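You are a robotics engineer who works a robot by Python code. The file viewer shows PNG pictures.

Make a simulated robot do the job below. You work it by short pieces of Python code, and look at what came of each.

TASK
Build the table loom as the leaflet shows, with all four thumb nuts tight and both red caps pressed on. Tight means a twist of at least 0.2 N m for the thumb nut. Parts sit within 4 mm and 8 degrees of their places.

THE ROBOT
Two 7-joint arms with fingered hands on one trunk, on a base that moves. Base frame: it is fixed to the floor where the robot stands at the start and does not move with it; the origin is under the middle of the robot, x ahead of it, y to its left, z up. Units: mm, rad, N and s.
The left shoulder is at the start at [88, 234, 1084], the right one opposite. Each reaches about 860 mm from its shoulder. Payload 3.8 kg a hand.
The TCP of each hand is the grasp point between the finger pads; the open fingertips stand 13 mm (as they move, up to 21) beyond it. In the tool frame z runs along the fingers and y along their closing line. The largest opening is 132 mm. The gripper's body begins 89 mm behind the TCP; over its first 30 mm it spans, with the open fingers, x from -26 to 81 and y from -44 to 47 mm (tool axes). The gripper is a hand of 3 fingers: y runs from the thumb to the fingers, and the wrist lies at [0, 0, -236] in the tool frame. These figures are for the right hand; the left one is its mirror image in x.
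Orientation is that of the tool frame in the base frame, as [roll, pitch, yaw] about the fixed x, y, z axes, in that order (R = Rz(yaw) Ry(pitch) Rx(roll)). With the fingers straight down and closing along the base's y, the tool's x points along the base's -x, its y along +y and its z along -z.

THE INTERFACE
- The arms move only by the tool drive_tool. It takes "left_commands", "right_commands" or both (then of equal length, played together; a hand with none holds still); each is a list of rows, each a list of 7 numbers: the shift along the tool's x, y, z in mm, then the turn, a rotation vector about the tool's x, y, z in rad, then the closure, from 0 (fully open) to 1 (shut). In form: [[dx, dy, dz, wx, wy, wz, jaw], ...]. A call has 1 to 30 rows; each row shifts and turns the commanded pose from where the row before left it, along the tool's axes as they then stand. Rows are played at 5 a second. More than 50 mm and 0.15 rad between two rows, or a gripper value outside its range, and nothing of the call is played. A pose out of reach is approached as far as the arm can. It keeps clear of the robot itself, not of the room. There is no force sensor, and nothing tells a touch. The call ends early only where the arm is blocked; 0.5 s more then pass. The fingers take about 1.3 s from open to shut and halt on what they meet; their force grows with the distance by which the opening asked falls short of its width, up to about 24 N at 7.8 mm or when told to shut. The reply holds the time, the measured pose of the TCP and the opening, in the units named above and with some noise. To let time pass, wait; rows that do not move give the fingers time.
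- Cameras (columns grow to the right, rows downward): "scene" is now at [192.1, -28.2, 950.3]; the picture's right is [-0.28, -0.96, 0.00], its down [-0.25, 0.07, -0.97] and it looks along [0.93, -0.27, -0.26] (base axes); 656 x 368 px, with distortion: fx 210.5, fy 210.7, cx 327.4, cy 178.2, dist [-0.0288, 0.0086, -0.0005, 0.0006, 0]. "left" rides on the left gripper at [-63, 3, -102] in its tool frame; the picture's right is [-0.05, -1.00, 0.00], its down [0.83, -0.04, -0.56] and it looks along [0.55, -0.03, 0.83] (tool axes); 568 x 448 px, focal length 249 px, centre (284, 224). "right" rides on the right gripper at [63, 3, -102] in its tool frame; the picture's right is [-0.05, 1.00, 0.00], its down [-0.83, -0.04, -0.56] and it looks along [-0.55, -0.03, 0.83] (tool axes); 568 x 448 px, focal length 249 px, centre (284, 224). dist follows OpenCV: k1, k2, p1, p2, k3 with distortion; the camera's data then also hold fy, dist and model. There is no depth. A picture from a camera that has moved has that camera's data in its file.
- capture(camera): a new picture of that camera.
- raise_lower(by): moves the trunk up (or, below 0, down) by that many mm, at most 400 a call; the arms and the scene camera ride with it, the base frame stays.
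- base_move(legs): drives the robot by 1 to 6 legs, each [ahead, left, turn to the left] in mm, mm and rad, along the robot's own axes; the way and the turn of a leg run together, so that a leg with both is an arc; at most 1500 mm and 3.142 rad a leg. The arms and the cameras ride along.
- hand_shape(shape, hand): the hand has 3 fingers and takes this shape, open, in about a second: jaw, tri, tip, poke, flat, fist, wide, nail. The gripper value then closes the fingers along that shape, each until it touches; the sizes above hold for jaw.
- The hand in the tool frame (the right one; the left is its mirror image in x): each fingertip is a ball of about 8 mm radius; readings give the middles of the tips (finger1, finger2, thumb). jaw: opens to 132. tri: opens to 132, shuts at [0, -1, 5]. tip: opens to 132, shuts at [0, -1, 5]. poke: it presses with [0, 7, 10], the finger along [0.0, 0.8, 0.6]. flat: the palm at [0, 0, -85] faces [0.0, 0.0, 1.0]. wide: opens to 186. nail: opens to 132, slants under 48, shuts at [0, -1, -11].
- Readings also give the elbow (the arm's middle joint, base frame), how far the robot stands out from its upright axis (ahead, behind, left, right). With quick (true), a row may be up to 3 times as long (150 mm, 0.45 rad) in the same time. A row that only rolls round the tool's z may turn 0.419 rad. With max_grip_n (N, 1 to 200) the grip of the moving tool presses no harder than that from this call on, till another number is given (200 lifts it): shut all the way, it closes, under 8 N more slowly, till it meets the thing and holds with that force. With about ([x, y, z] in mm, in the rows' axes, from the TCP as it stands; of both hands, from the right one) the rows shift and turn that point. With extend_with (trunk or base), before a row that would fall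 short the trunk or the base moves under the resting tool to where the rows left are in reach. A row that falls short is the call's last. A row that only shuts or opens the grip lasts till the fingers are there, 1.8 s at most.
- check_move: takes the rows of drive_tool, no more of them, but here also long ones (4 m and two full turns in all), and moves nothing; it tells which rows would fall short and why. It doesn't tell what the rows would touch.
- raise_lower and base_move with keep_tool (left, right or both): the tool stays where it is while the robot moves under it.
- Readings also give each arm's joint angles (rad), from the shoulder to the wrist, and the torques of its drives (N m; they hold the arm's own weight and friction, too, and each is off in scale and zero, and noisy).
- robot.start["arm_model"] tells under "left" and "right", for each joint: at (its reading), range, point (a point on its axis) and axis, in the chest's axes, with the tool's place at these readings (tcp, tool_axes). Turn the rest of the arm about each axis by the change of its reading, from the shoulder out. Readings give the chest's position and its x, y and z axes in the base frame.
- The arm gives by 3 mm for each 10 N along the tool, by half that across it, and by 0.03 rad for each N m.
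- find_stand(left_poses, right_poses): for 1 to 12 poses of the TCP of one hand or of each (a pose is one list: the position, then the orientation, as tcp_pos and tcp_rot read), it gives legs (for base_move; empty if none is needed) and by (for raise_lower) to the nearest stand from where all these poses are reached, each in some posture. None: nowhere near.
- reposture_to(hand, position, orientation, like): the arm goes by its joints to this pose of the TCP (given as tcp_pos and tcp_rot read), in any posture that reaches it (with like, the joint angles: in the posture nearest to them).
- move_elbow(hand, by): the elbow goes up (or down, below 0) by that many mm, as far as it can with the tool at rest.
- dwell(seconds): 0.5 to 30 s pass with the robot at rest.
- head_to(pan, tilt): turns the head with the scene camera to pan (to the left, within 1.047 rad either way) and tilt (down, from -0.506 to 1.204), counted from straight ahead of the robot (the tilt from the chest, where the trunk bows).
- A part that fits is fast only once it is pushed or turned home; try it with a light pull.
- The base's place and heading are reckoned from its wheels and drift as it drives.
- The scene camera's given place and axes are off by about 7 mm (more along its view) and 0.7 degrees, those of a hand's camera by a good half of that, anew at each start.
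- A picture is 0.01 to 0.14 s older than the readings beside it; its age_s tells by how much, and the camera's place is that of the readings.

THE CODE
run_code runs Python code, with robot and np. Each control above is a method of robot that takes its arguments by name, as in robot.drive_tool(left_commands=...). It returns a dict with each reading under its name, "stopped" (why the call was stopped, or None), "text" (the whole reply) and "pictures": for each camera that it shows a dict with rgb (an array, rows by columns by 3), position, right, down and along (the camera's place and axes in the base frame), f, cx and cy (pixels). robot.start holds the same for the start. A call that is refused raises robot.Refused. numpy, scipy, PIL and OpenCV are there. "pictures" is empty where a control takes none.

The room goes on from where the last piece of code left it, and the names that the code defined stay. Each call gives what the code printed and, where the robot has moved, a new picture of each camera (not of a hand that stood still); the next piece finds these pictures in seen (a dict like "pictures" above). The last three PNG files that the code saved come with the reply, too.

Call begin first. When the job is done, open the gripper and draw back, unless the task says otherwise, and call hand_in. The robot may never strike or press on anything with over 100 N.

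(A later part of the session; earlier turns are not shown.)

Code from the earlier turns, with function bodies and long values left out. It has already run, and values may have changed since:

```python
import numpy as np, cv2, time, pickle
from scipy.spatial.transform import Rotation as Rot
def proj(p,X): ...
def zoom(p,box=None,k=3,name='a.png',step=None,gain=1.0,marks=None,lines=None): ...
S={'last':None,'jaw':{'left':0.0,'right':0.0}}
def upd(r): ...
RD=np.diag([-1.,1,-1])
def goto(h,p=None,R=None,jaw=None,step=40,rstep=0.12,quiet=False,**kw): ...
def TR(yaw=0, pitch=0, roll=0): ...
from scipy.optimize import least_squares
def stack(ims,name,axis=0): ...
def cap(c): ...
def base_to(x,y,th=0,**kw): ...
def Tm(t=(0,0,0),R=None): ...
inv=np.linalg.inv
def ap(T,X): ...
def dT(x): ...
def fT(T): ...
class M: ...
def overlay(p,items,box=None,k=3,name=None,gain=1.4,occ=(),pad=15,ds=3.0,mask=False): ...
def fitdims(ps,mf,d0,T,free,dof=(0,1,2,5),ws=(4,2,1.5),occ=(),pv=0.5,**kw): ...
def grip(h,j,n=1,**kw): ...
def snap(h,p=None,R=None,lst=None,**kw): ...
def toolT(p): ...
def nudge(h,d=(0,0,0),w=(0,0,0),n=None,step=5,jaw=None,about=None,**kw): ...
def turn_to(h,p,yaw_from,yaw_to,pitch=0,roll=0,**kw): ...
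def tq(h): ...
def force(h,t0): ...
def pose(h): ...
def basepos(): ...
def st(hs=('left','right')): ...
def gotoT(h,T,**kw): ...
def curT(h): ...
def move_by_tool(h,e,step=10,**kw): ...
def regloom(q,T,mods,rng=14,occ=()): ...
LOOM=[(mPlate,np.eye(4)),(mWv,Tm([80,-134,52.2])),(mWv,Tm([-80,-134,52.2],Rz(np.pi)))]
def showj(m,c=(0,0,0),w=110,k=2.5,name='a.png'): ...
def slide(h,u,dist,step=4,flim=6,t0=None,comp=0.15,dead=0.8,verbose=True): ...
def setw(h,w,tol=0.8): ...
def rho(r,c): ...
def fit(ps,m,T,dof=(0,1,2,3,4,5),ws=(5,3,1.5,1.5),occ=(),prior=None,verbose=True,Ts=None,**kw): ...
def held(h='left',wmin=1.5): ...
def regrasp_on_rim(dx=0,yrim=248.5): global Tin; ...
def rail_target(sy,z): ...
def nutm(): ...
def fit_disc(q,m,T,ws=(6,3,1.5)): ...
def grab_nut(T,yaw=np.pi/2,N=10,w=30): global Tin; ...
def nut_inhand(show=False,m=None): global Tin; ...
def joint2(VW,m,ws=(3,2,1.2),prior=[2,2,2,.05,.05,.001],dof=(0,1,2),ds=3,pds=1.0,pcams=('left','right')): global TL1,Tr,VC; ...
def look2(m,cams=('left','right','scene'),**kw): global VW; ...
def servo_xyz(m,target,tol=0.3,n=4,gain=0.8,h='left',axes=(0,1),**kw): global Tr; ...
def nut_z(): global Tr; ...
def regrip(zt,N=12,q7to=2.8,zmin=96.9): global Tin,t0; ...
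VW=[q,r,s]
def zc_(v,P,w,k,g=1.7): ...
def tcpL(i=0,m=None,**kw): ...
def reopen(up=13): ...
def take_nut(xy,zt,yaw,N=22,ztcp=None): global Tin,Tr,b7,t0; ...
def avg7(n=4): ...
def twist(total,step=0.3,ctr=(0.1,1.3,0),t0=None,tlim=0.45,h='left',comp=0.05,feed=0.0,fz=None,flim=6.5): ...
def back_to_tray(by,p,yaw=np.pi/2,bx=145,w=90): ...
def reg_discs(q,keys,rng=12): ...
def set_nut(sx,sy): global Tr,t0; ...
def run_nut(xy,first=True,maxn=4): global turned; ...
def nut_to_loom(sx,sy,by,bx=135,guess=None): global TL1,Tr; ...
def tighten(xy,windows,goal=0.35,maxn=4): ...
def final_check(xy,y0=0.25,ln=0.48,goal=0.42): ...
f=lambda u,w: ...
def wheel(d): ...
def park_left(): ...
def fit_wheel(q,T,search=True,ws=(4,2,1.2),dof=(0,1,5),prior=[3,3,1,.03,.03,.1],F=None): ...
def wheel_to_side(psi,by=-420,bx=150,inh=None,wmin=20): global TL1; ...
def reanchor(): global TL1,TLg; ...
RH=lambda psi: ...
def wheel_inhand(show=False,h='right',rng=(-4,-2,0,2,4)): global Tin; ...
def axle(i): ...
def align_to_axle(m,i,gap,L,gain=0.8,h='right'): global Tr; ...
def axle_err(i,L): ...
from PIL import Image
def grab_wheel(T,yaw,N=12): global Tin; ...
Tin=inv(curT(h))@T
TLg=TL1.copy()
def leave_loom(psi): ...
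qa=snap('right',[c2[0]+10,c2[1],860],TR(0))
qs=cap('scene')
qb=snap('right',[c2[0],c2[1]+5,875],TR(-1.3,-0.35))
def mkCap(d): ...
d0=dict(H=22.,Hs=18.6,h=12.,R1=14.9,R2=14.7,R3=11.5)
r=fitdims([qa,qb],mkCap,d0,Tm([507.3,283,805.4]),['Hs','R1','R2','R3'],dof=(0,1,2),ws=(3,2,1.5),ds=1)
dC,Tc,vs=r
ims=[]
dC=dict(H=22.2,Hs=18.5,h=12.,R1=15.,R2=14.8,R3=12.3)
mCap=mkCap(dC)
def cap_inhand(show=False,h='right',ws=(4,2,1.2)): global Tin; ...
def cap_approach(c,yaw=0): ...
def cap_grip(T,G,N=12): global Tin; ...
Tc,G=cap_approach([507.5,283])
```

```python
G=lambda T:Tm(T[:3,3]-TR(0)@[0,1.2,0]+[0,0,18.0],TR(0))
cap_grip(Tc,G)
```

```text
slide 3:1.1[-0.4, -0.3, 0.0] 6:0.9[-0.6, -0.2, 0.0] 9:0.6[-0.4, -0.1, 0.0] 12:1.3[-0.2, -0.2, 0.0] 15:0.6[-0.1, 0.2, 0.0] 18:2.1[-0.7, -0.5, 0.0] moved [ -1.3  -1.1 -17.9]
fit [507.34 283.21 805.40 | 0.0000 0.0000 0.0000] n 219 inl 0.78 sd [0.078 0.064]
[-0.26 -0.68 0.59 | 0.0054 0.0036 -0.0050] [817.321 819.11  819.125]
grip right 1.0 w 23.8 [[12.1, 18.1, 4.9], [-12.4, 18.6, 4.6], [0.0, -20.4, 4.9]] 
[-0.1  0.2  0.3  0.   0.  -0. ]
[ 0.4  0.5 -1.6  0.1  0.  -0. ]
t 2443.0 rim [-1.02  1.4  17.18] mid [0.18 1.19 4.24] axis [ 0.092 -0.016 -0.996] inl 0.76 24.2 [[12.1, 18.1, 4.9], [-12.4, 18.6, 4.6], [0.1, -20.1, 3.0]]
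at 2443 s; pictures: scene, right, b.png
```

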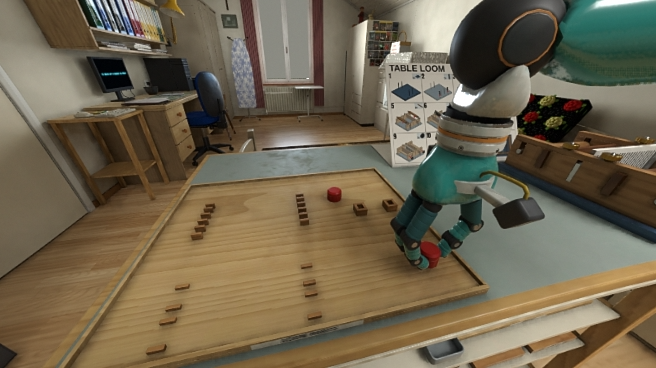

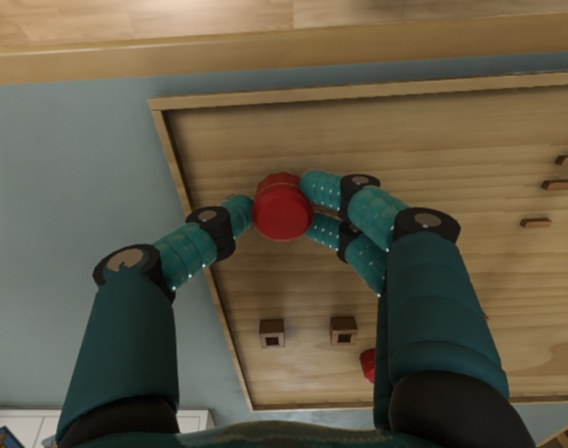

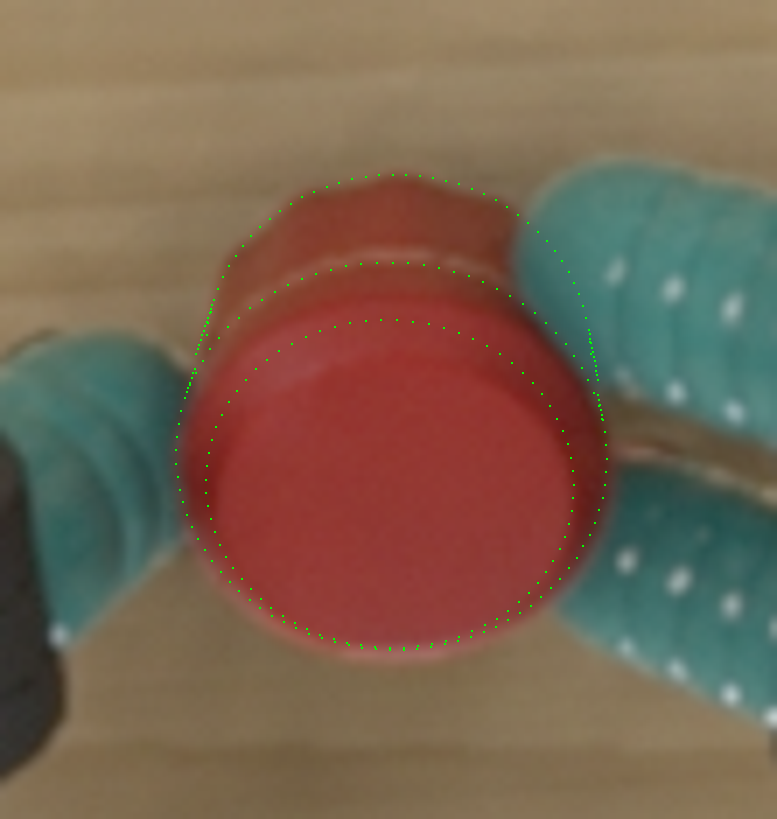

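```python
h='right'; nudge(h,(0,0,40),step=10); held(h,15)
goto(h,[500,420,930],TR(0),step=20,quiet=True)
goto(h,[490,440,935],TR(0,0,np.pi/2),step=20,rstep=0.08); held(h,15)
goto('left',[490,600,1000],TR(np.pi/2,0,-0.7),step=30,quiet=True)
goto('left',[490,520,955],TR(np.pi/2,0,-0.7),step=20)
upd(robot.head_to(pan=-0.1,tilt=0.1)); upd(robot.dwell(seconds=0.5))
V3=[cap(c_) for c_ in ('left','right','scene')]
c=ap(curT('right'),[0,1,8]); ims=[]
for v,w in zip(V3,(45,50,40)):
    cc=proj(v,c); ims.append(zoom(v,np.r_[cc-w,cc+w],k=270/w,gain=1.5))
stack(ims,'a.png',1); st()
```

```text
goto right [489.8 438.  936.9] err [-0.2 -2.   1.9] [-0.004 -0.002  0.002] w 23.6
goto left [490.8 520.4 952.2] err [ 0.8  0.4 -2.8] [-0.002  0.002 -0.002] w 119.5
left [490.7 520.2 954.2] x [-0.    -0.763  0.647] z [-0.002 -0.647 -0.763] w 119.5 jaw q [1.466, 1.18, -1.464, 2.194, -1.405, 0.635, 1.189] elb [ 397.  945. 1213.]
right [489.6 438.  937. ] x [-1.    -0.006 -0.003] z [-0.006  1.    -0.005] w 23.6 jaw q [0.3, 0.658, -0.401, 1.833, 2.168, -1.021, -1.435] elb [227.  58. 927.]
t 2455.0 base [135.3 484.4] -0.01 trunk [-481.0, 1.0]
at 2455 s; pictures: scene, right, left, a.png
```

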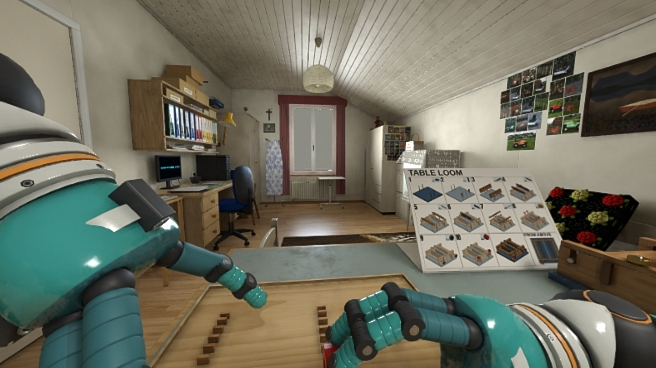

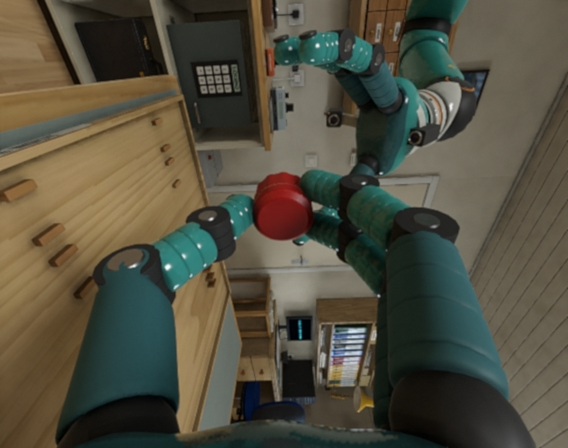

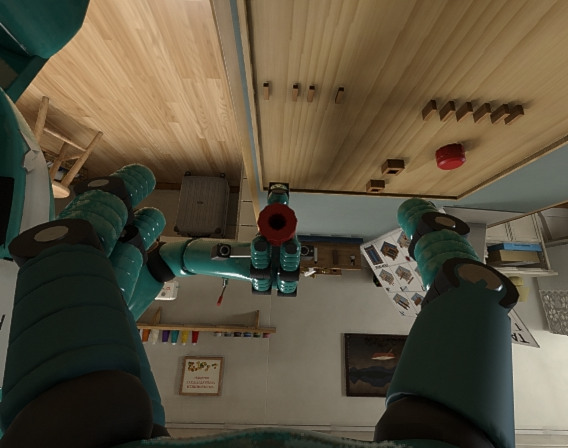

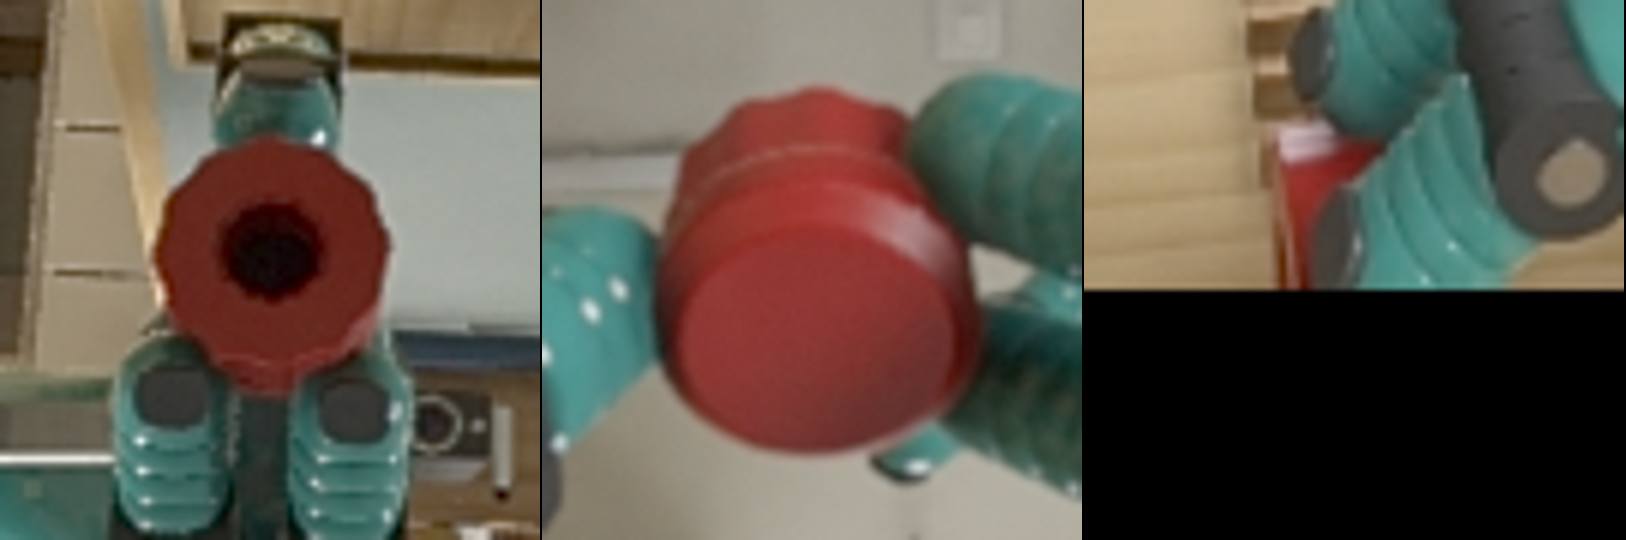

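```python
goto(h,[480,450,950],TR(-0.55,0,np.pi/2),step=20,rstep=0.08,quiet=True); held(h,15)
upd(robot.head_to(pan=-0.1,tilt=0.5)); upd(robot.dwell(seconds=0.5))
V4=[cap(c_) for c_ in ('left','right','scene')]
def mkCap(d,hole=True):
    m=M(); Z=np.array([0,0,1.]); P=lambda z:np.array([0,0,z*1.0])
    m.addcyl(P(0),P(d['h']),d['R1'],'s'); m.addcyl(P(d['h']),P(d['Hs']),d['R2'],'u')
    m.circle(P(0),Z,d['R1'],'b'); m.circle(P(d['Hs']),Z,d['R2'],'t')
    m.circle(P(d['H']),Z,d['R3'],'tt')
    if hole: m.circle(P(0),Z,d['r'],'hole')
    return m
dC=dict(H=22.2,Hs=18.5,h=12.,R1=15.,R2=14.8,R3=12.3,r=6.4); mCap=mkCap(dC)
Tin=Tm([0,1.3,17.6],RD)
Tcw=curT('right')@Tin; ims=[]
for v,w in zip(V4,(40,48,32)):
    cc=proj(v,ap(Tcw,[0,0,10])); ims.append(overlay(v,[(mCap,Tcw)],box=np.r_[cc-w,cc+w],k=270/w,gain=1.5,ds=1))
stack(ims,'a.png',1)
```

```text
at 2458 s; pictures: scene, right, a.png
```

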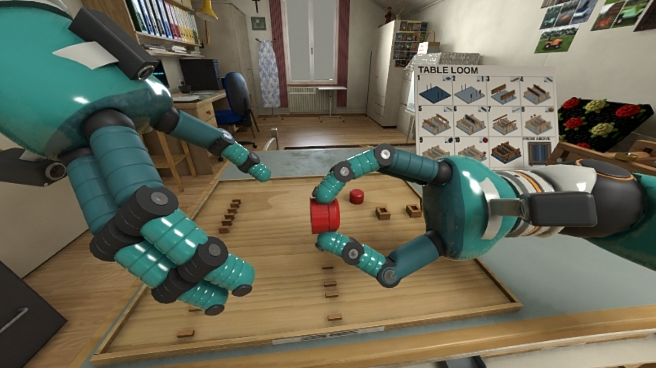

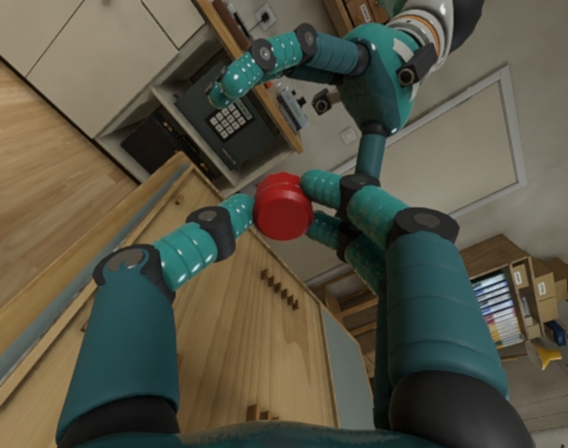

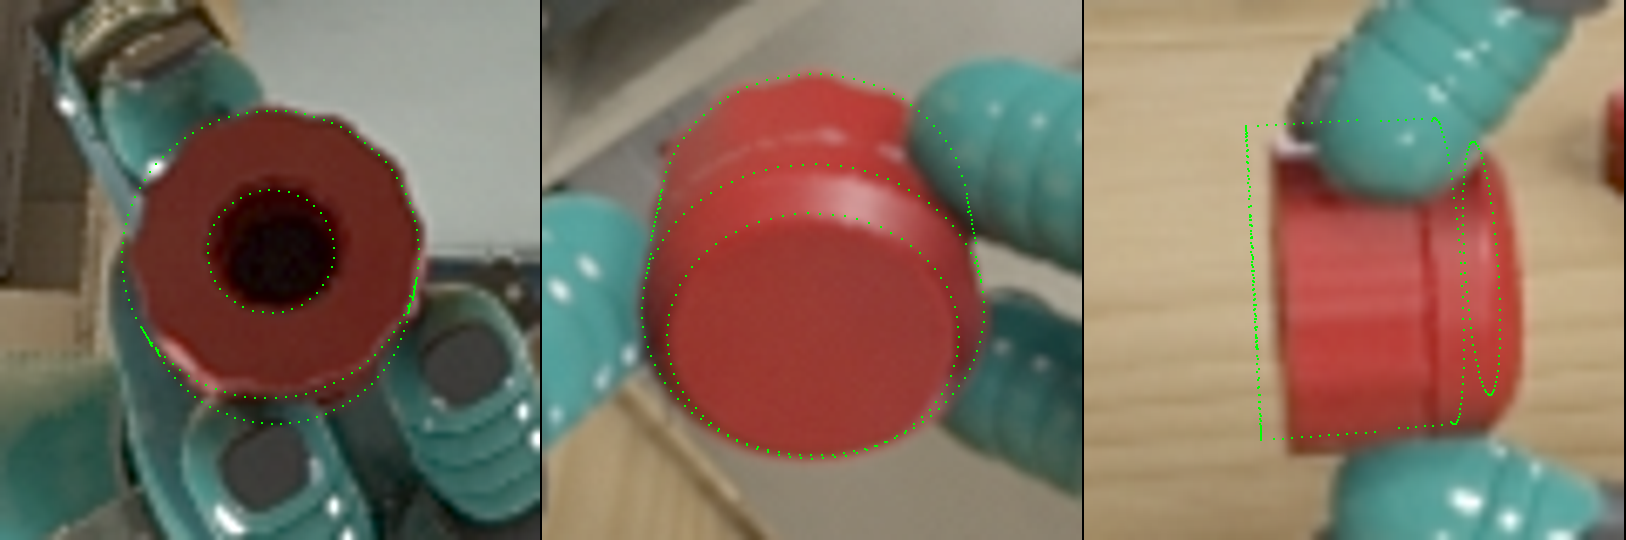

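```python
def mkCap(d):
    m=M(); Z=np.array([0,0,1.]); P=lambda z:np.array([0,0,z*1.0])
    m.addcyl(P(0),P(d['h']),d['R1'],'s'); m.addcyl(P(d['h']),P(d['Hs']),d['R2'],'u')
    m.circle(P(0),Z,d['R1'],'b'); m.circle(P(d['Hs']),Z,d['R2'],'t'); m.circle(P(d['H']),Z,d['R3'],'tt'); m.circle(P(0),Z,d['r'],'hole')
    m.solid.append((P(d['Hs']),P(d['H']),d['R3']))
    return m
dC=dict(H=22.,Hs=18.5,h=14.,R1=14.8,R2=14.8,R3=12.0,r=6.4); mCap=mkCap(dC)
# scene view: take out its pose error first
Ts_=fit(V4[2],mCap,Tcw,dof=(0,1,2),prior=[5,5,5,1,1,1],ws=(7,4,2,1.2),ds=1)
Tl_=fit(V4[0],mCap,Tcw,dof=(0,1,2),prior=[5,5,5,1,1,1],ws=(4,2,1.2),ds=1)
Tq_=fit(V4[1],mCap,Tcw,dof=(0,1,2),prior=[2,2,1,1,1,1],ws=(2,1.2),ds=1)
ims=[]
for v,w,T_ in zip(V4,(30,42,26),(Tl_,Tq_,Ts_)):
    cc=proj(v,ap(T_,[0,0,10])); ims.append(overlay(v,[(mCap,T_)],box=np.r_[cc-w,cc+w],k=270/w,gain=1.5,ds=1))
stack(ims,'a.png',1); print(fT(inv(curT('right'))@Tq_))
```

```text
fit [477.26 467.66 951.34 | 1.5296 0.4301 -0.4337] n 181 inl 0.80 sd [0.765 0.21  0.072]
fit [481.04 471.80 951.42 | 1.5296 0.4301 -0.4337] n 154 inl 0.79 sd [0.111 0.166 0.773]
fit [479.68 468.16 951.19 | 1.5296 0.4301 -0.4337] n 186 inl 0.78 sd [0.165 0.054 0.255]
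[0.52 1.04 16.35 | 0.0000 -3.1416 0.0000]
at 2458 s; pictures: a.png
```

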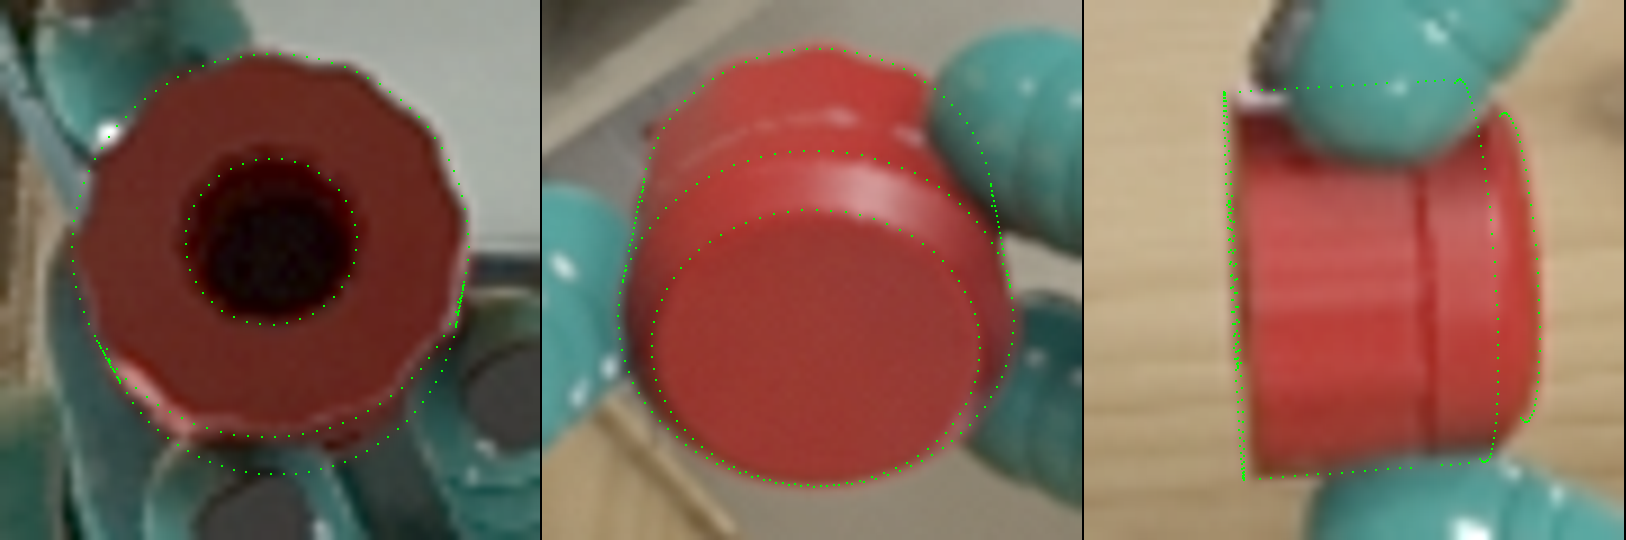

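```python
Tin=Tm([0.3,1.1,17.0],RD)
def cap_inhand(show=False,h='right',ws=(2,1.2)):
    global Tin
    q=snap(h); F_=toolT(q)
    Tin=fit(q,mCap,Tin,dof=(0,1,2,3,4),prior=[2,2,.5,.015,.03,.1],ws=ws,ds=1,verbose=False,Ts=[F_])
    print('t',S['last']['clock'],'rim',Tin[:3,3].round(2),'axis',Tin[:3,2].round(3),'inl %.2f'%S['inl'],S['last'][h+'_gripper_width'],q['tips'])
    if show: overlay(q,[(mCap,F_@Tin)],k=7,ds=1,pad=25,name='b.png',gain=1.6)
cap_inhand()
goto('left',[490,640,1040],TR(np.pi/2,0,-0.4),step=30,quiet=True); park_left()
b=basepos()[0]
goto(h,[b[0]+420,b[1]+20,990],TR(-0.3),step=20,rstep=0.08,quiet=True); held(h,15); cap_inhand()
upd(robot.head_to(pan=0.3,tilt=0.5))
base_to(115,-410); held(h,15); cap_inhand(True)
TL1=regloom(cap('scene'),TLg,LOOM,rng=16); reanchor(); st()
```

```text
t 2459.0 rim [-0.42  1.25 16.76] axis [-0.006  0.011 -1.   ] inl 0.81 23.6 [[12.1, 18.1, 4.9], [-11.8, 18.4, 5.2], [0.1, -20.1, 3.0]]
t 2466.5 rim [-0.01  1.38 16.96] axis [-0.037  0.002 -0.999] inl 0.78 23.6 [[11.7, 16.9, 5.1], [-11.8, 18.4, 5.2], [0.1, -20.1, 3.0]]
base (array([ 121.896, -419.133]), np.float64(-0.006263842487447158)) 
t 2476.4 rim [-0.24  1.21 16.24] axis [-0.023  0.012 -1.   ] inl 0.77 23.6 [[11.7, 16.9, 5.1], [-11.8, 18.4, 5.2], [0.1, -20.1, 3.0]]
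  loom scene [609.80 -261.08 817.40 | 0.0000 0.0000 -0.0338]
base (array([ 128.343, -421.56 ]), np.float64(0.007566516812889668))
left [ 461.  -188.8 1081.4] x [ 0.011 -0.98   0.2  ] z [-0.   -0.2  -0.98] w 119.5 jaw q [1.805, 1.588, -1.368, 2.204, -1.08, 1.384, 0.993] elb [ 273.   92. 1307.]
right [ 544.4 -396.2  989.2] x [-0.96   0.28   0.003] z [-0.003  0.001 -1.   ] w 23.6 jaw q [1.665, 0.525, -1.222, 1.616, 1.607, -1.62, 0.15] elb [ 478. -688. 1211.]
t 2476.4 base [ 128.3 -421.6] 0.008 trunk [-481.0, 1.0]
at 2476 s; pictures: scene, right, left, b.png
```

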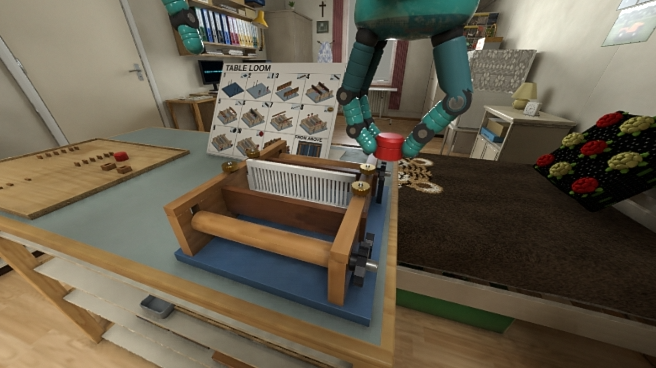

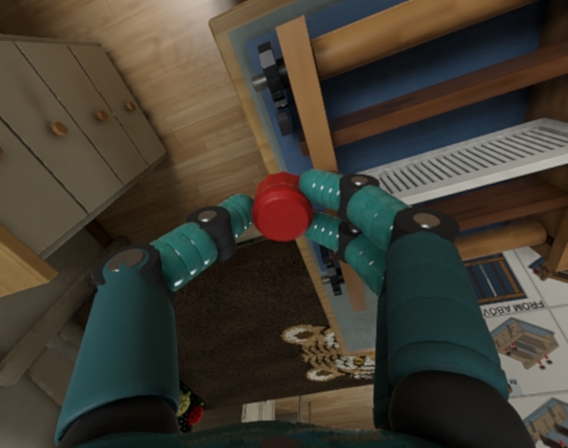

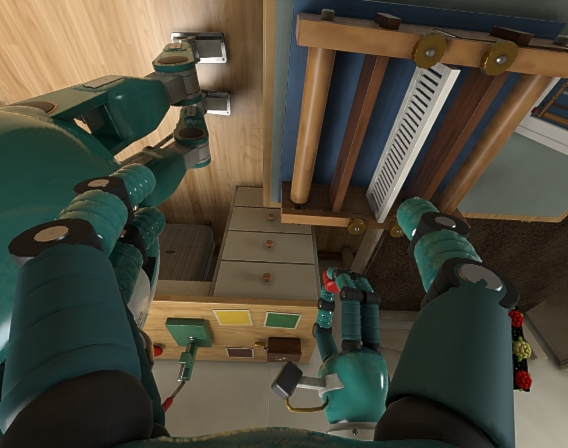

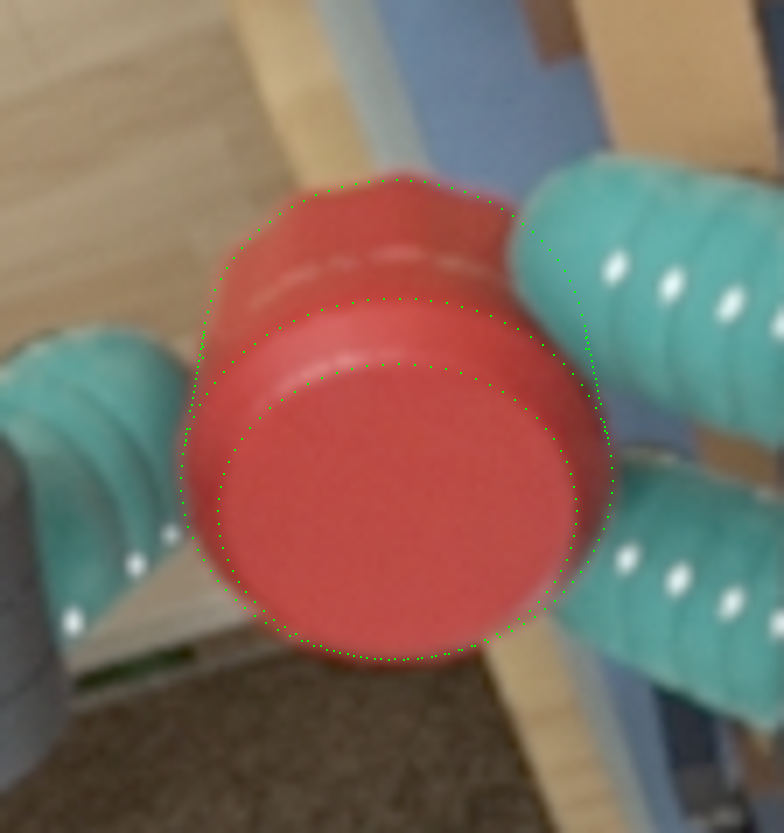

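```python
psi=-0.5
goto(h,[510,-410,1020],RH(psi),step=20,rstep=0.08,quiet=True); held(h,15)
goto(h,ap(TL1,[-118,-195,170]),RH(psi),step=20,quiet=True); held(h,15)
goto(h,ap(TL1,[-118,-190,45]),RH(psi),step=15); held(h,15)
turn_to('left',[500,-300,1040],np.pi/2,-np.pi/2,step=30)
goto('left',[480,-380,975],TR(-np.pi/2),step=20)
Tin=Tm([-0.1,1.25,16.8],RD)
CP=dict(dof=(0,1,2,3,4),prior=[3,3,3,0.02,0.02,0.05],pcams=('left','right','scene'),pds=1.2)
Tr=inv(TL1)@curT('right')@Tin; print(fT(Tr))
look2(None,ws=(5,3,1.5))
def cap_from_right():
    """start value for the cap: its known place in the right camera's picture"""
    global Tr
    v0,v1=VW[1],VC[1]; C=lambda v:Tm(v['position'],np.c_[v['right'],v['down'],v['along']])
    Tr=inv(TL1)@C(v1)@inv(C(v0))@toolT(v0)@Tin
cap_from_right(); print(fT(Tr))
look2(mCap,ws=(3,2,1.2),**CP); axle_err(8,0); showj(mCap,(0,0,-8),50,4.5); st()
```

```text
goto right [ 494.  -443.4  862.3] err [ 1.7  1.2 -0.1] [-0.001 -0.006  0.001] w 23.2
goto left [ 480.  -382.2  975.9] err [-0.  -2.2  0.9] [ 0.003 -0.007  0.005] w 119.5
[-115.53 -172.42 46.12 | 1.5338 0.3876 -0.3883]
loom [ 615.  -257.1] -0.0207 inl 0.81
[-116.58 -173.20 45.46 | 1.5334 0.3889 -0.3858]
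part [-117.15 -172.83 45.75 | 1.5469 0.4326 -0.3435] sd [0.134 0.137 0.083 0.006 0.005] loom [ 615.  -257.1] -0.0206 inl 0.82
   tip-axle x 0.58 z -0.53 gap 25.47 axis [ 0.052 -0.998 -0.025]
left [ 480.  -381.7  976.3] x [-0.005  1.     0.002] z [ 0.007  0.002 -1.   ] w 119.5 jaw q [1.656, 0.75, -1.302, 2.009, -1.504, 1.517, -1.545] elb [ 454.  -84. 1225.]
right [ 494.  -443.7  862.4] x [-0.88   0.019  0.475] z [ 0.02   1.    -0.002] w 21.7 jaw q [0.312, 0.557, -0.494, 1.6, 2.187, -1.023, -1.157] elb [ 226. -818.  909.]
t 2493.1 base [ 128.3 -421.6] 0.008 trunk [-481.0, 1.0]
at 2493 s; pictures: scene, right, left, a.png
```

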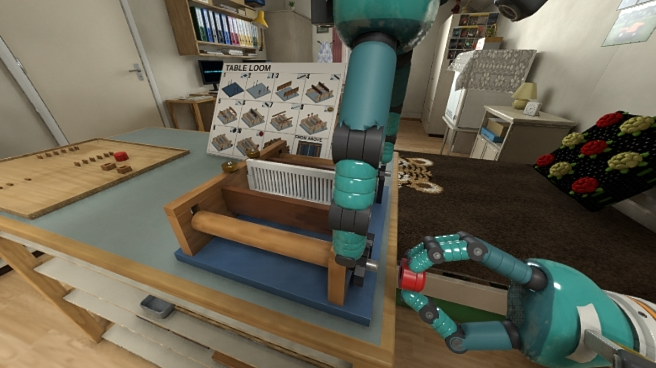

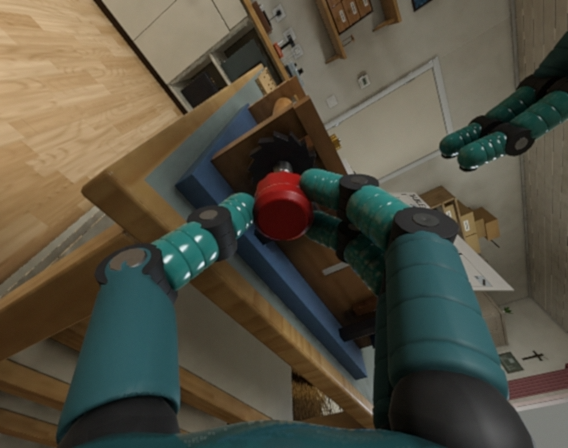

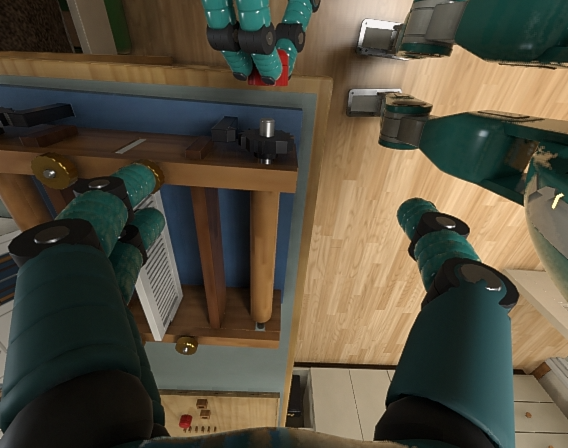

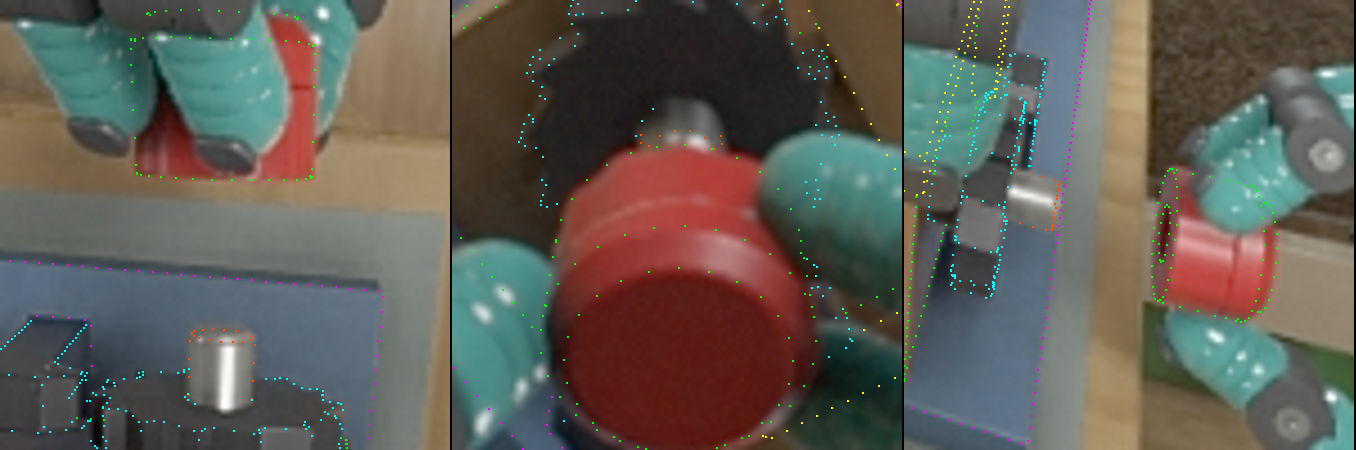

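```python
align_to_axle(mCap,8,8,0); look2(mCap,ws=(4,2,1.2),**CP); axle_err(8,0)
align_to_axle(mCap,8,3,0); look2(mCap,ws=(3,1.5),**CP); axle_err(8,0)
showj(mCap,(0,0,0),42,5.5); st('right'); print(snap('right')['tips'])
```

```text
part [-118.11 -157.50 45.95 | 1.4907 0.3998 -0.3698] sd [0.133 0.17  0.092 0.008 0.006] loom [ 615.2 -257.3] -0.0210 inl 0.82
   tip-axle x -0.35 z -0.33 gap 10.14 axis [ 0.029 -0.999  0.039]
part [-116.29 -150.00 45.59 | 1.5399 0.3527 -0.4220] sd [0.176 0.159 0.093 0.008 0.006] loom [ 615.1 -256.9] -0.0211 inl 0.80
   tip-axle x 1.48 z -0.69 gap 2.64 axis [-0.043 -0.999  0.007]
right [ 491.8 -420.5  862.4] x [-0.876  0.072  0.477] z [0.086 0.996 0.007] w 21.6 jaw q [0.288, 0.527, -0.529, 1.651, 2.154, -0.901, -1.148] elb [ 217. -806.  904.]
t 2496.4 base [ 128.3 -421.6] 0.008 trunk [-481.0, 1.0]
[[12.2, 17.8, 5.0], [-11.8, 18.9, 5.7], [-0.7, -20.1, 3.6]]
at 2497 s; pictures: scene, right, a.png
```

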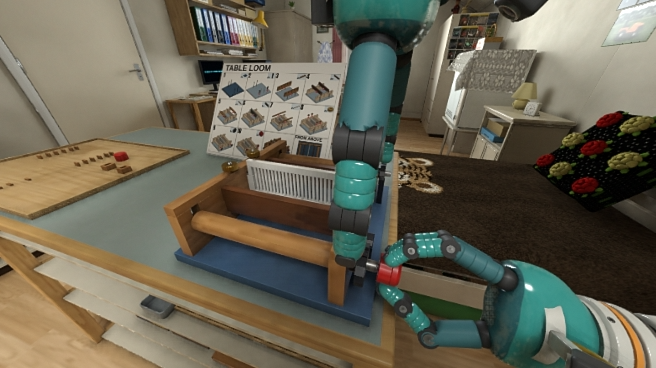

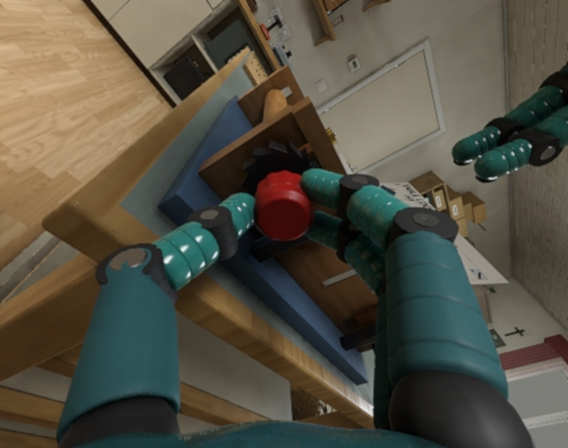

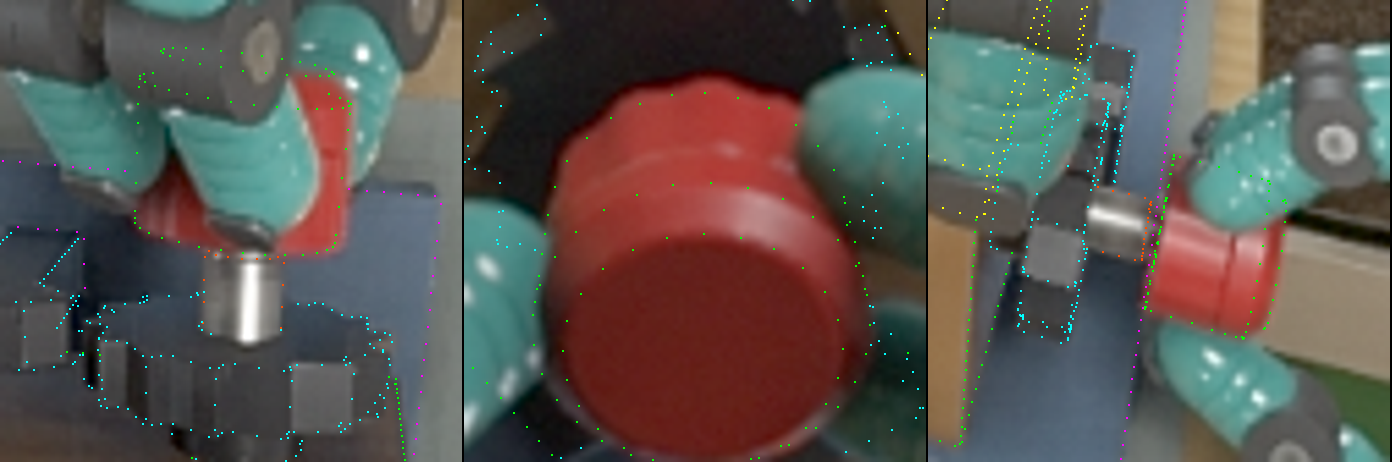

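```python
from scipy.spatial import ConvexHull
from scipy.ndimage import map_coordinates
_a=np.linspace(0,2*np.pi,48,endpoint=False); _c=np.c_[np.cos(_a),np.sin(_a)]
CAPP=np.vstack([np.c_[_c*r,np.full(48,z)] for r,z in ((14.8,0),(14.8,14),(14.85,18.3),(13.9,20.3),(12.0,22))])
def cap_edges(v,T):
    """points on the red outline that border on neither finger nor nail"""
    uv=proj(v,ap(T,CAPP)); H=uv[ConvexHull(uv).vertices]; cen=H.mean(0); I=v['rgb'].astype(np.float32); s=I.sum(2)+25
    red=(I[...,0]-1.35*np.maximum(I[...,1],I[...,2]))/s; teal=(I[...,1]-I[...,0])/s
    P=[]; Hc=np.vstack([H,H[:1]]); L=np.r_[0,np.cumsum(np.linalg.norm(np.diff(Hc,axis=0),axis=1))]
    t=np.arange(-5,5.01,0.25)
    for l in np.arange(0,L[-1],1.0):
        i=np.searchsorted(L,l,'right')-1; d=(Hc[i+1]-Hc[i])/(L[i+1]-L[i]); p=Hc[i]+d*(l-L[i]); n=np.array([d[1],-d[0]]); n*=np.sign(n@(p-cen))
        xy=p+t[:,None]*n; C=np.stack([map_coordinates(I[...,k],[xy[:,1],xy[:,0]],order=1) for k in range(3)],1)
        r=map_coordinates(red,[xy[:,1],xy[:,0]],order=1)
        if r[:4].min()<0.12 or r[-4:].max()>0.09: continue
        j=np.where(r>0.5*(r[:4].mean()+max(r[-4:].mean(),0)))[0].max()
        if j<8 or j>len(t)-9: continue
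        ci,co=C[j-7],C[j+8]
        if (co[1]-co[0])/(co.sum()+25)>0.07 and co[1]>co[2]-3: continue
        u=((C[j-7:j+9]-co)@(ci-co))/((ci-co)@(ci-co)); e=t[j-7]+0.25*(np.clip(u,0,1).sum()-0.5)
        P.append(p+e*n)
    return np.array(P).reshape(-1,2)
def sdist(v,T,P):
    uv=proj(v,ap(T,CAPP)); E=ConvexHull(uv).equations; return (P@E[:,:2].T+E[:,2]).max(1)
def cap_sil(T0,views,F,prior=(3,3,3,.05,.05),show=True):
    T=T0.copy()
    for it in range(3):
        PP=[cap_edges(v,F@T) for v in views]
        f=lambda x:np.concatenate([sdist(v,F@T0@dT(np.r_[x,0]),P) for v,P in zip(views,PP) if len(P)])
        s=least_squares(lambda x:np.r_[rho(f(x),.4),0.5*x/np.array(prior)],np.zeros(5),x_scale=[1,1,1,.02,.02]); T=T0@dT(np.r_[s.x,0])
    print('sil',T[:3,3].round(2),T[:3,2].round(3),'n',[len(P) for P in PP],'mean',[round(float(np.median(sdist(v,F@T,P))),2) if len(P) else None for v,P in zip(views,PP)],'mad %.2f'%np.median(abs(f(s.x))))
    if show:
        ims=[]
        for v,P in zip(views,PP):
            uv=proj(v,ap(F@T,CAPP)); H=uv[ConvexHull(uv).vertices]; cc=np.round(H.mean(0)).astype(int); w=int(np.ptp(H,axis=0).max()*.75)+4; k=520/(2*w)
            Mx=np.array([[k,0,-(cc[0]-w)*k],[0,k,-(cc[1]-w)*k]]); im=cv2.warpAffine(np.clip(v['rgb']*1.5,0,255).astype(np.uint8),Mx,(520,520),flags=cv2.INTER_CUBIC)
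            cv2.polylines(im,[np.int32((H-cc+w)*k)],True,(0,255,0),1)
            for p in P: cv2.circle(im,tuple(np.int32((p-cc+w)*k).tolist()),1,(255,255,0),-1)
            ims.append(im)
        Image.fromarray(np.hstack(ims)).save('b.png')
    return T
look2(None,ws=(3,1.5)); cap_from_right(); print(fT(Tr),Tr[:3,2].round(3))
Tr=cap_sil(Tr,VC,TL1); axle_err(8,0)
Tq=cap_sil(Tin,[VW[1]],toolT(VW[1]),prior=(2,2,1,.05,.05),show=False)
```

```text
loom [ 615.1 -256.9] -0.0212 inl 0.80
[-116.79 -150.15 45.91 | 1.5595 0.3423 -0.4372] [-0.064 -0.998 -0.009]
sil [-117.25 -149.41   46.76] [-0.048 -0.998 -0.041] n [59, 166, 46] mean [-0.22, -0.01, -0.62] mad 0.59
   tip-axle x 0.52 z 0.48 gap 2.05 axis [-0.048 -0.998 -0.041]
sil [ 0.87  1.7  17.44] [-0.032 -0.022 -0.999] n [163] mean [-0.03] mad 0.53
at 2497 s; pictures: scene, b.png
```

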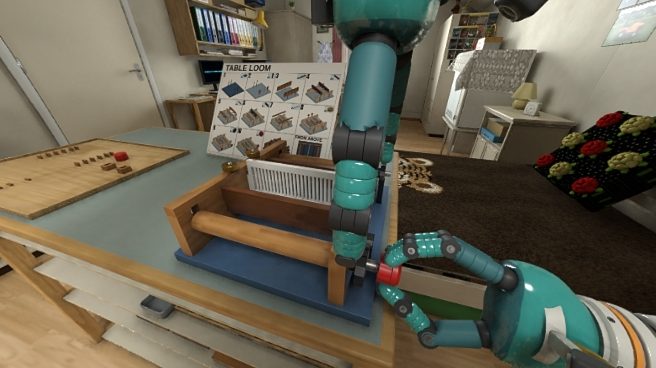

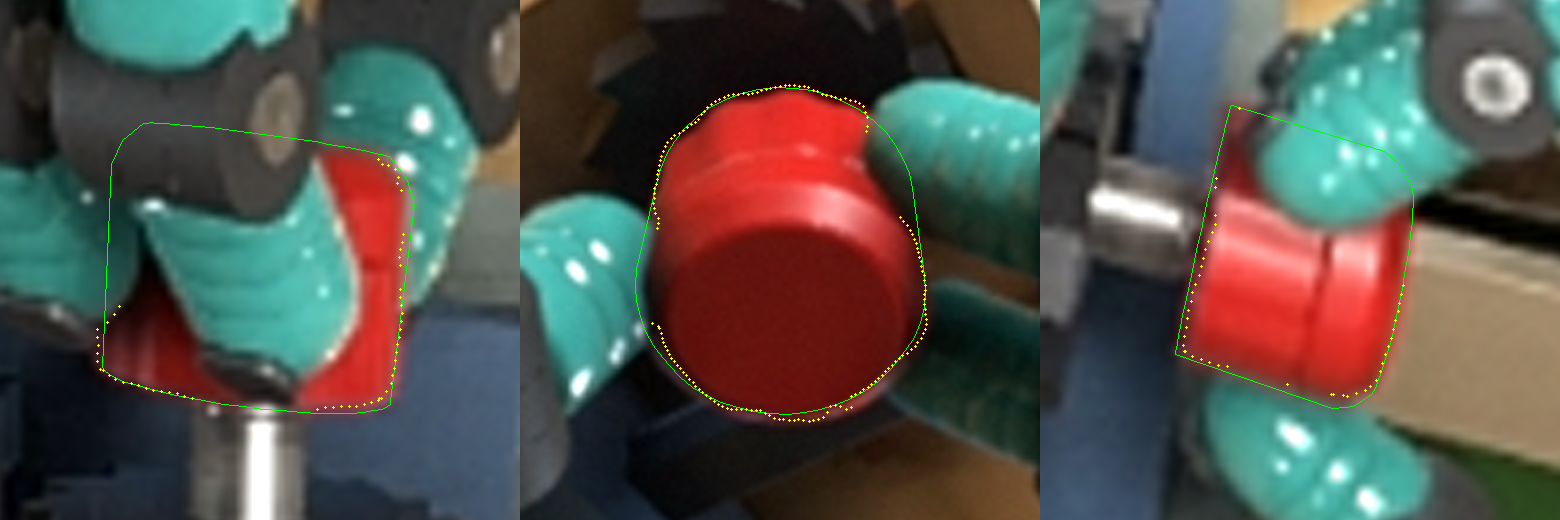

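```python
def mkT(p,a,T):
    a=np.array(a,float); a/=np.linalg.norm(a); return Tm(p,Rot.from_rotvec(np.cross(T[:3,2],a)).as_matrix()@T[:3,:3])
Tr=mkT([-116.85,-149.7,46.2],[-0.048,-1,-0.015],Tr)
align_to_axle(mCap,8,2.5,0,gain=1.0)
look2(None,ws=(3,1.5)); cap_from_right(); T_a=Tr.copy(); axle_err(8,0)
Tr=cap_sil(Tr,VC,TL1); axle_err(8,0)
joint2(VW,mCap,ws=(2,1.2),**CP); axle_err(8,0); showj(mCap,(0,0,0),42,5.5)
```

```text
loom [ 615.1 -257. ] -0.0211 inl 0.80
   tip-axle x 0.14 z 0.21 gap 2.73 axis [-0.009 -1.     0.004]
sil [-118.12 -149.11   47.41] [ 0.021 -0.999 -0.045] n [63, 165, 46] mean [-0.18, 0.1, -0.65] mad 0.56
   tip-axle x -0.34 z 1.13 gap 1.75 axis [ 0.021 -0.999 -0.045]
part [-117.94 -149.29 47.11 | 1.5538 0.4265 -0.3519] sd [0.129 0.134 0.091 0.007 0.005] loom [ 615.1 -257.1] -0.0210 inl 0.82
   tip-axle x -0.17 z 0.83 gap 1.93 axis [ 0.041 -0.999 -0.029]
at 2499 s; pictures: scene, b.png, a.png
```

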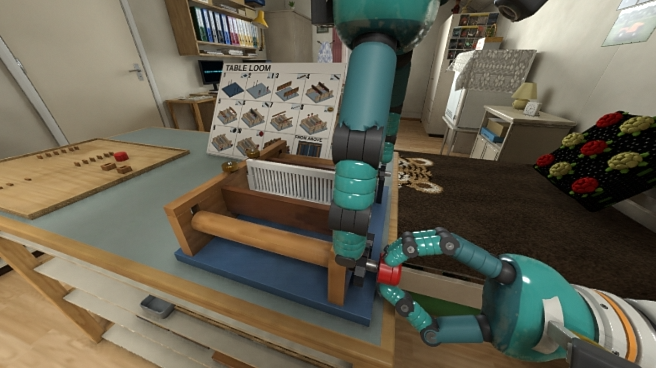

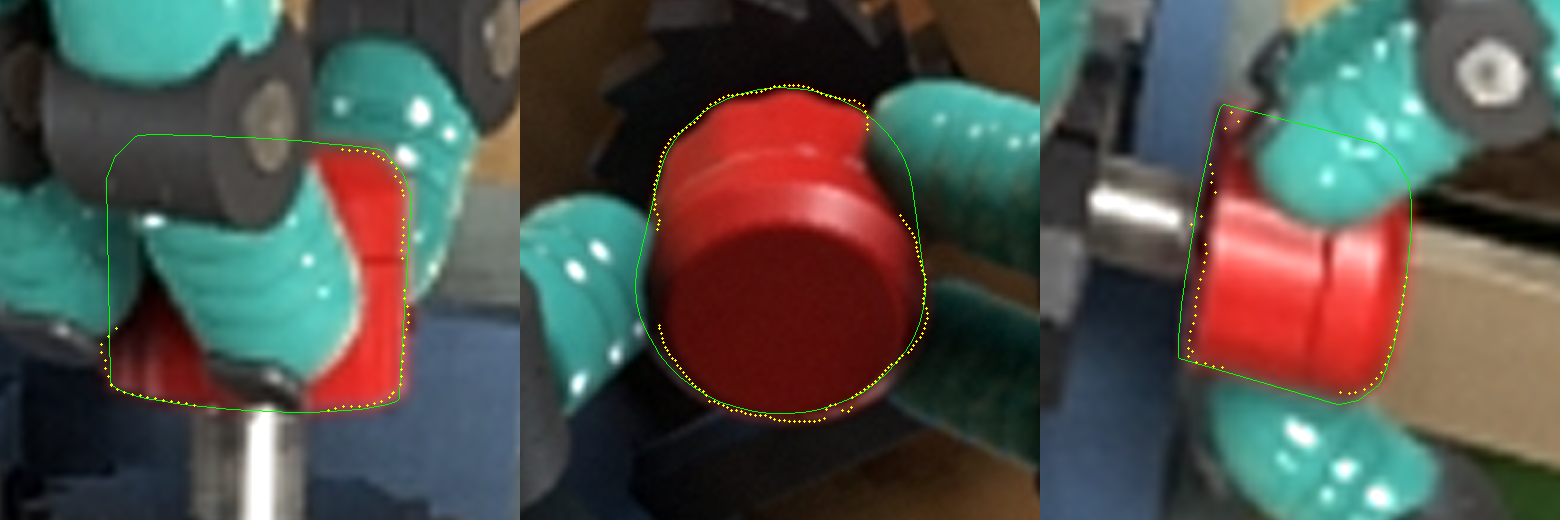

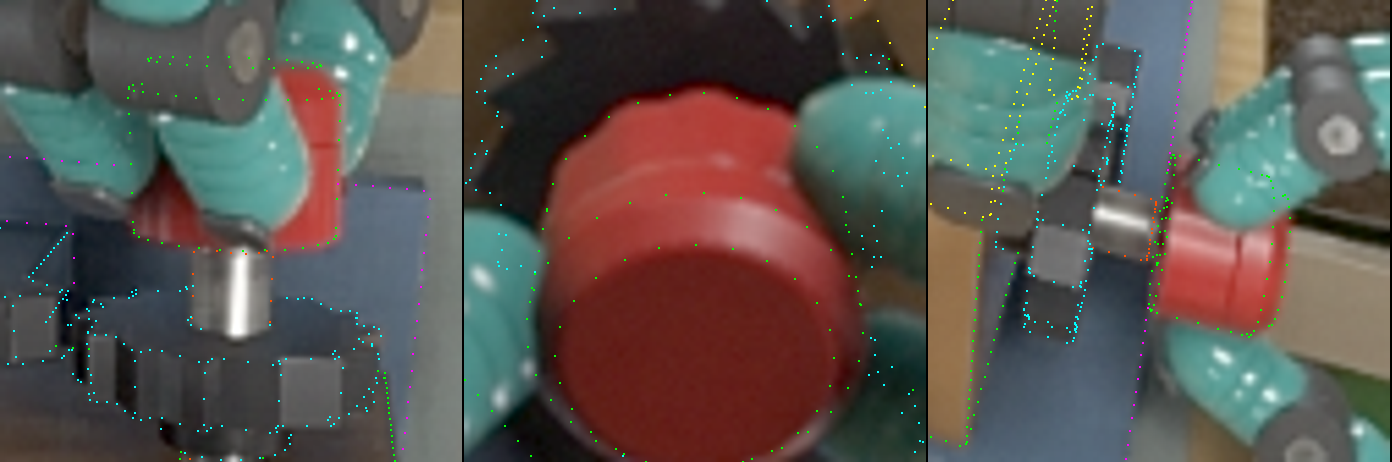

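```python
nudge('right',(0,0,-0.7),n=1)
E,u=axle(8); uy=TL1[:3,:3]@(-u); t0=tq('right'); p0_=pose('right')[0].copy()
slide('right',uy,12,step=1,flim=4.5,t0=t0,comp=0); st('right')
look2(None,ws=(3,1.5)); cap_from_right(); axle_err(8,0)
joint2(VW,mCap,ws=(2.5,1.2),**CP); axle_err(8,0); showj(mCap,(0,0,0),42,5.5)
```

```text
slide 1:1.2[-0.4, 0.0, 0.3] 2:0.9[-0.9, 0.0, 0.6] 3:-0.9[0.3, -0.0, -0.3] 4:1.5[-0.5, 0.0, 0.5] 5:1.0[-0.1, 0.0, -0.0] 6:-0.6[0.4, -0.0, 0.0] 7:1.0[-0.5, 0.0, 0.3] 8:2.5[-0.5, 0.0, 0.6] 9:1.6[-0.3, 0.0, 0.3] 10:1.6[-0.1, 0.0, -0.2] 11:2.0[-0.8, 0.0, 0.4] 12:1.9[-0.4, 0.0, 0.2] moved [ 1.9 11.6  0.8]
right [ 493.8 -408.7  863. ] x [-0.879  0.03   0.477] z [ 0.032  0.999 -0.005] w 21.6 jaw q [0.337, 0.513, -0.552, 1.616, 2.143, -0.935, -1.129] elb [ 233. -800.  904.]
t 2504.9 base [ 128.3 -421.6] 0.008 trunk [-481.0, 1.0]
loom [ 615.3 -257. ] -0.0210 inl 0.80
   tip-axle x 0.19 z -0.21 gap -8.78 axis [-0.009 -1.     0.004]
part [-117.31 -138.29 46.30 | 1.5362 0.4031 -0.3751] sd [0.167 0.156 0.096 0.007 0.006] loom [ 615.3 -257. ] -0.0210 inl 0.83
   tip-axle x 0.48 z 0.02 gap -9.07 axis [ 0.017 -1.    -0.005]
at 2505 s; pictures: scene, right, a.png
```

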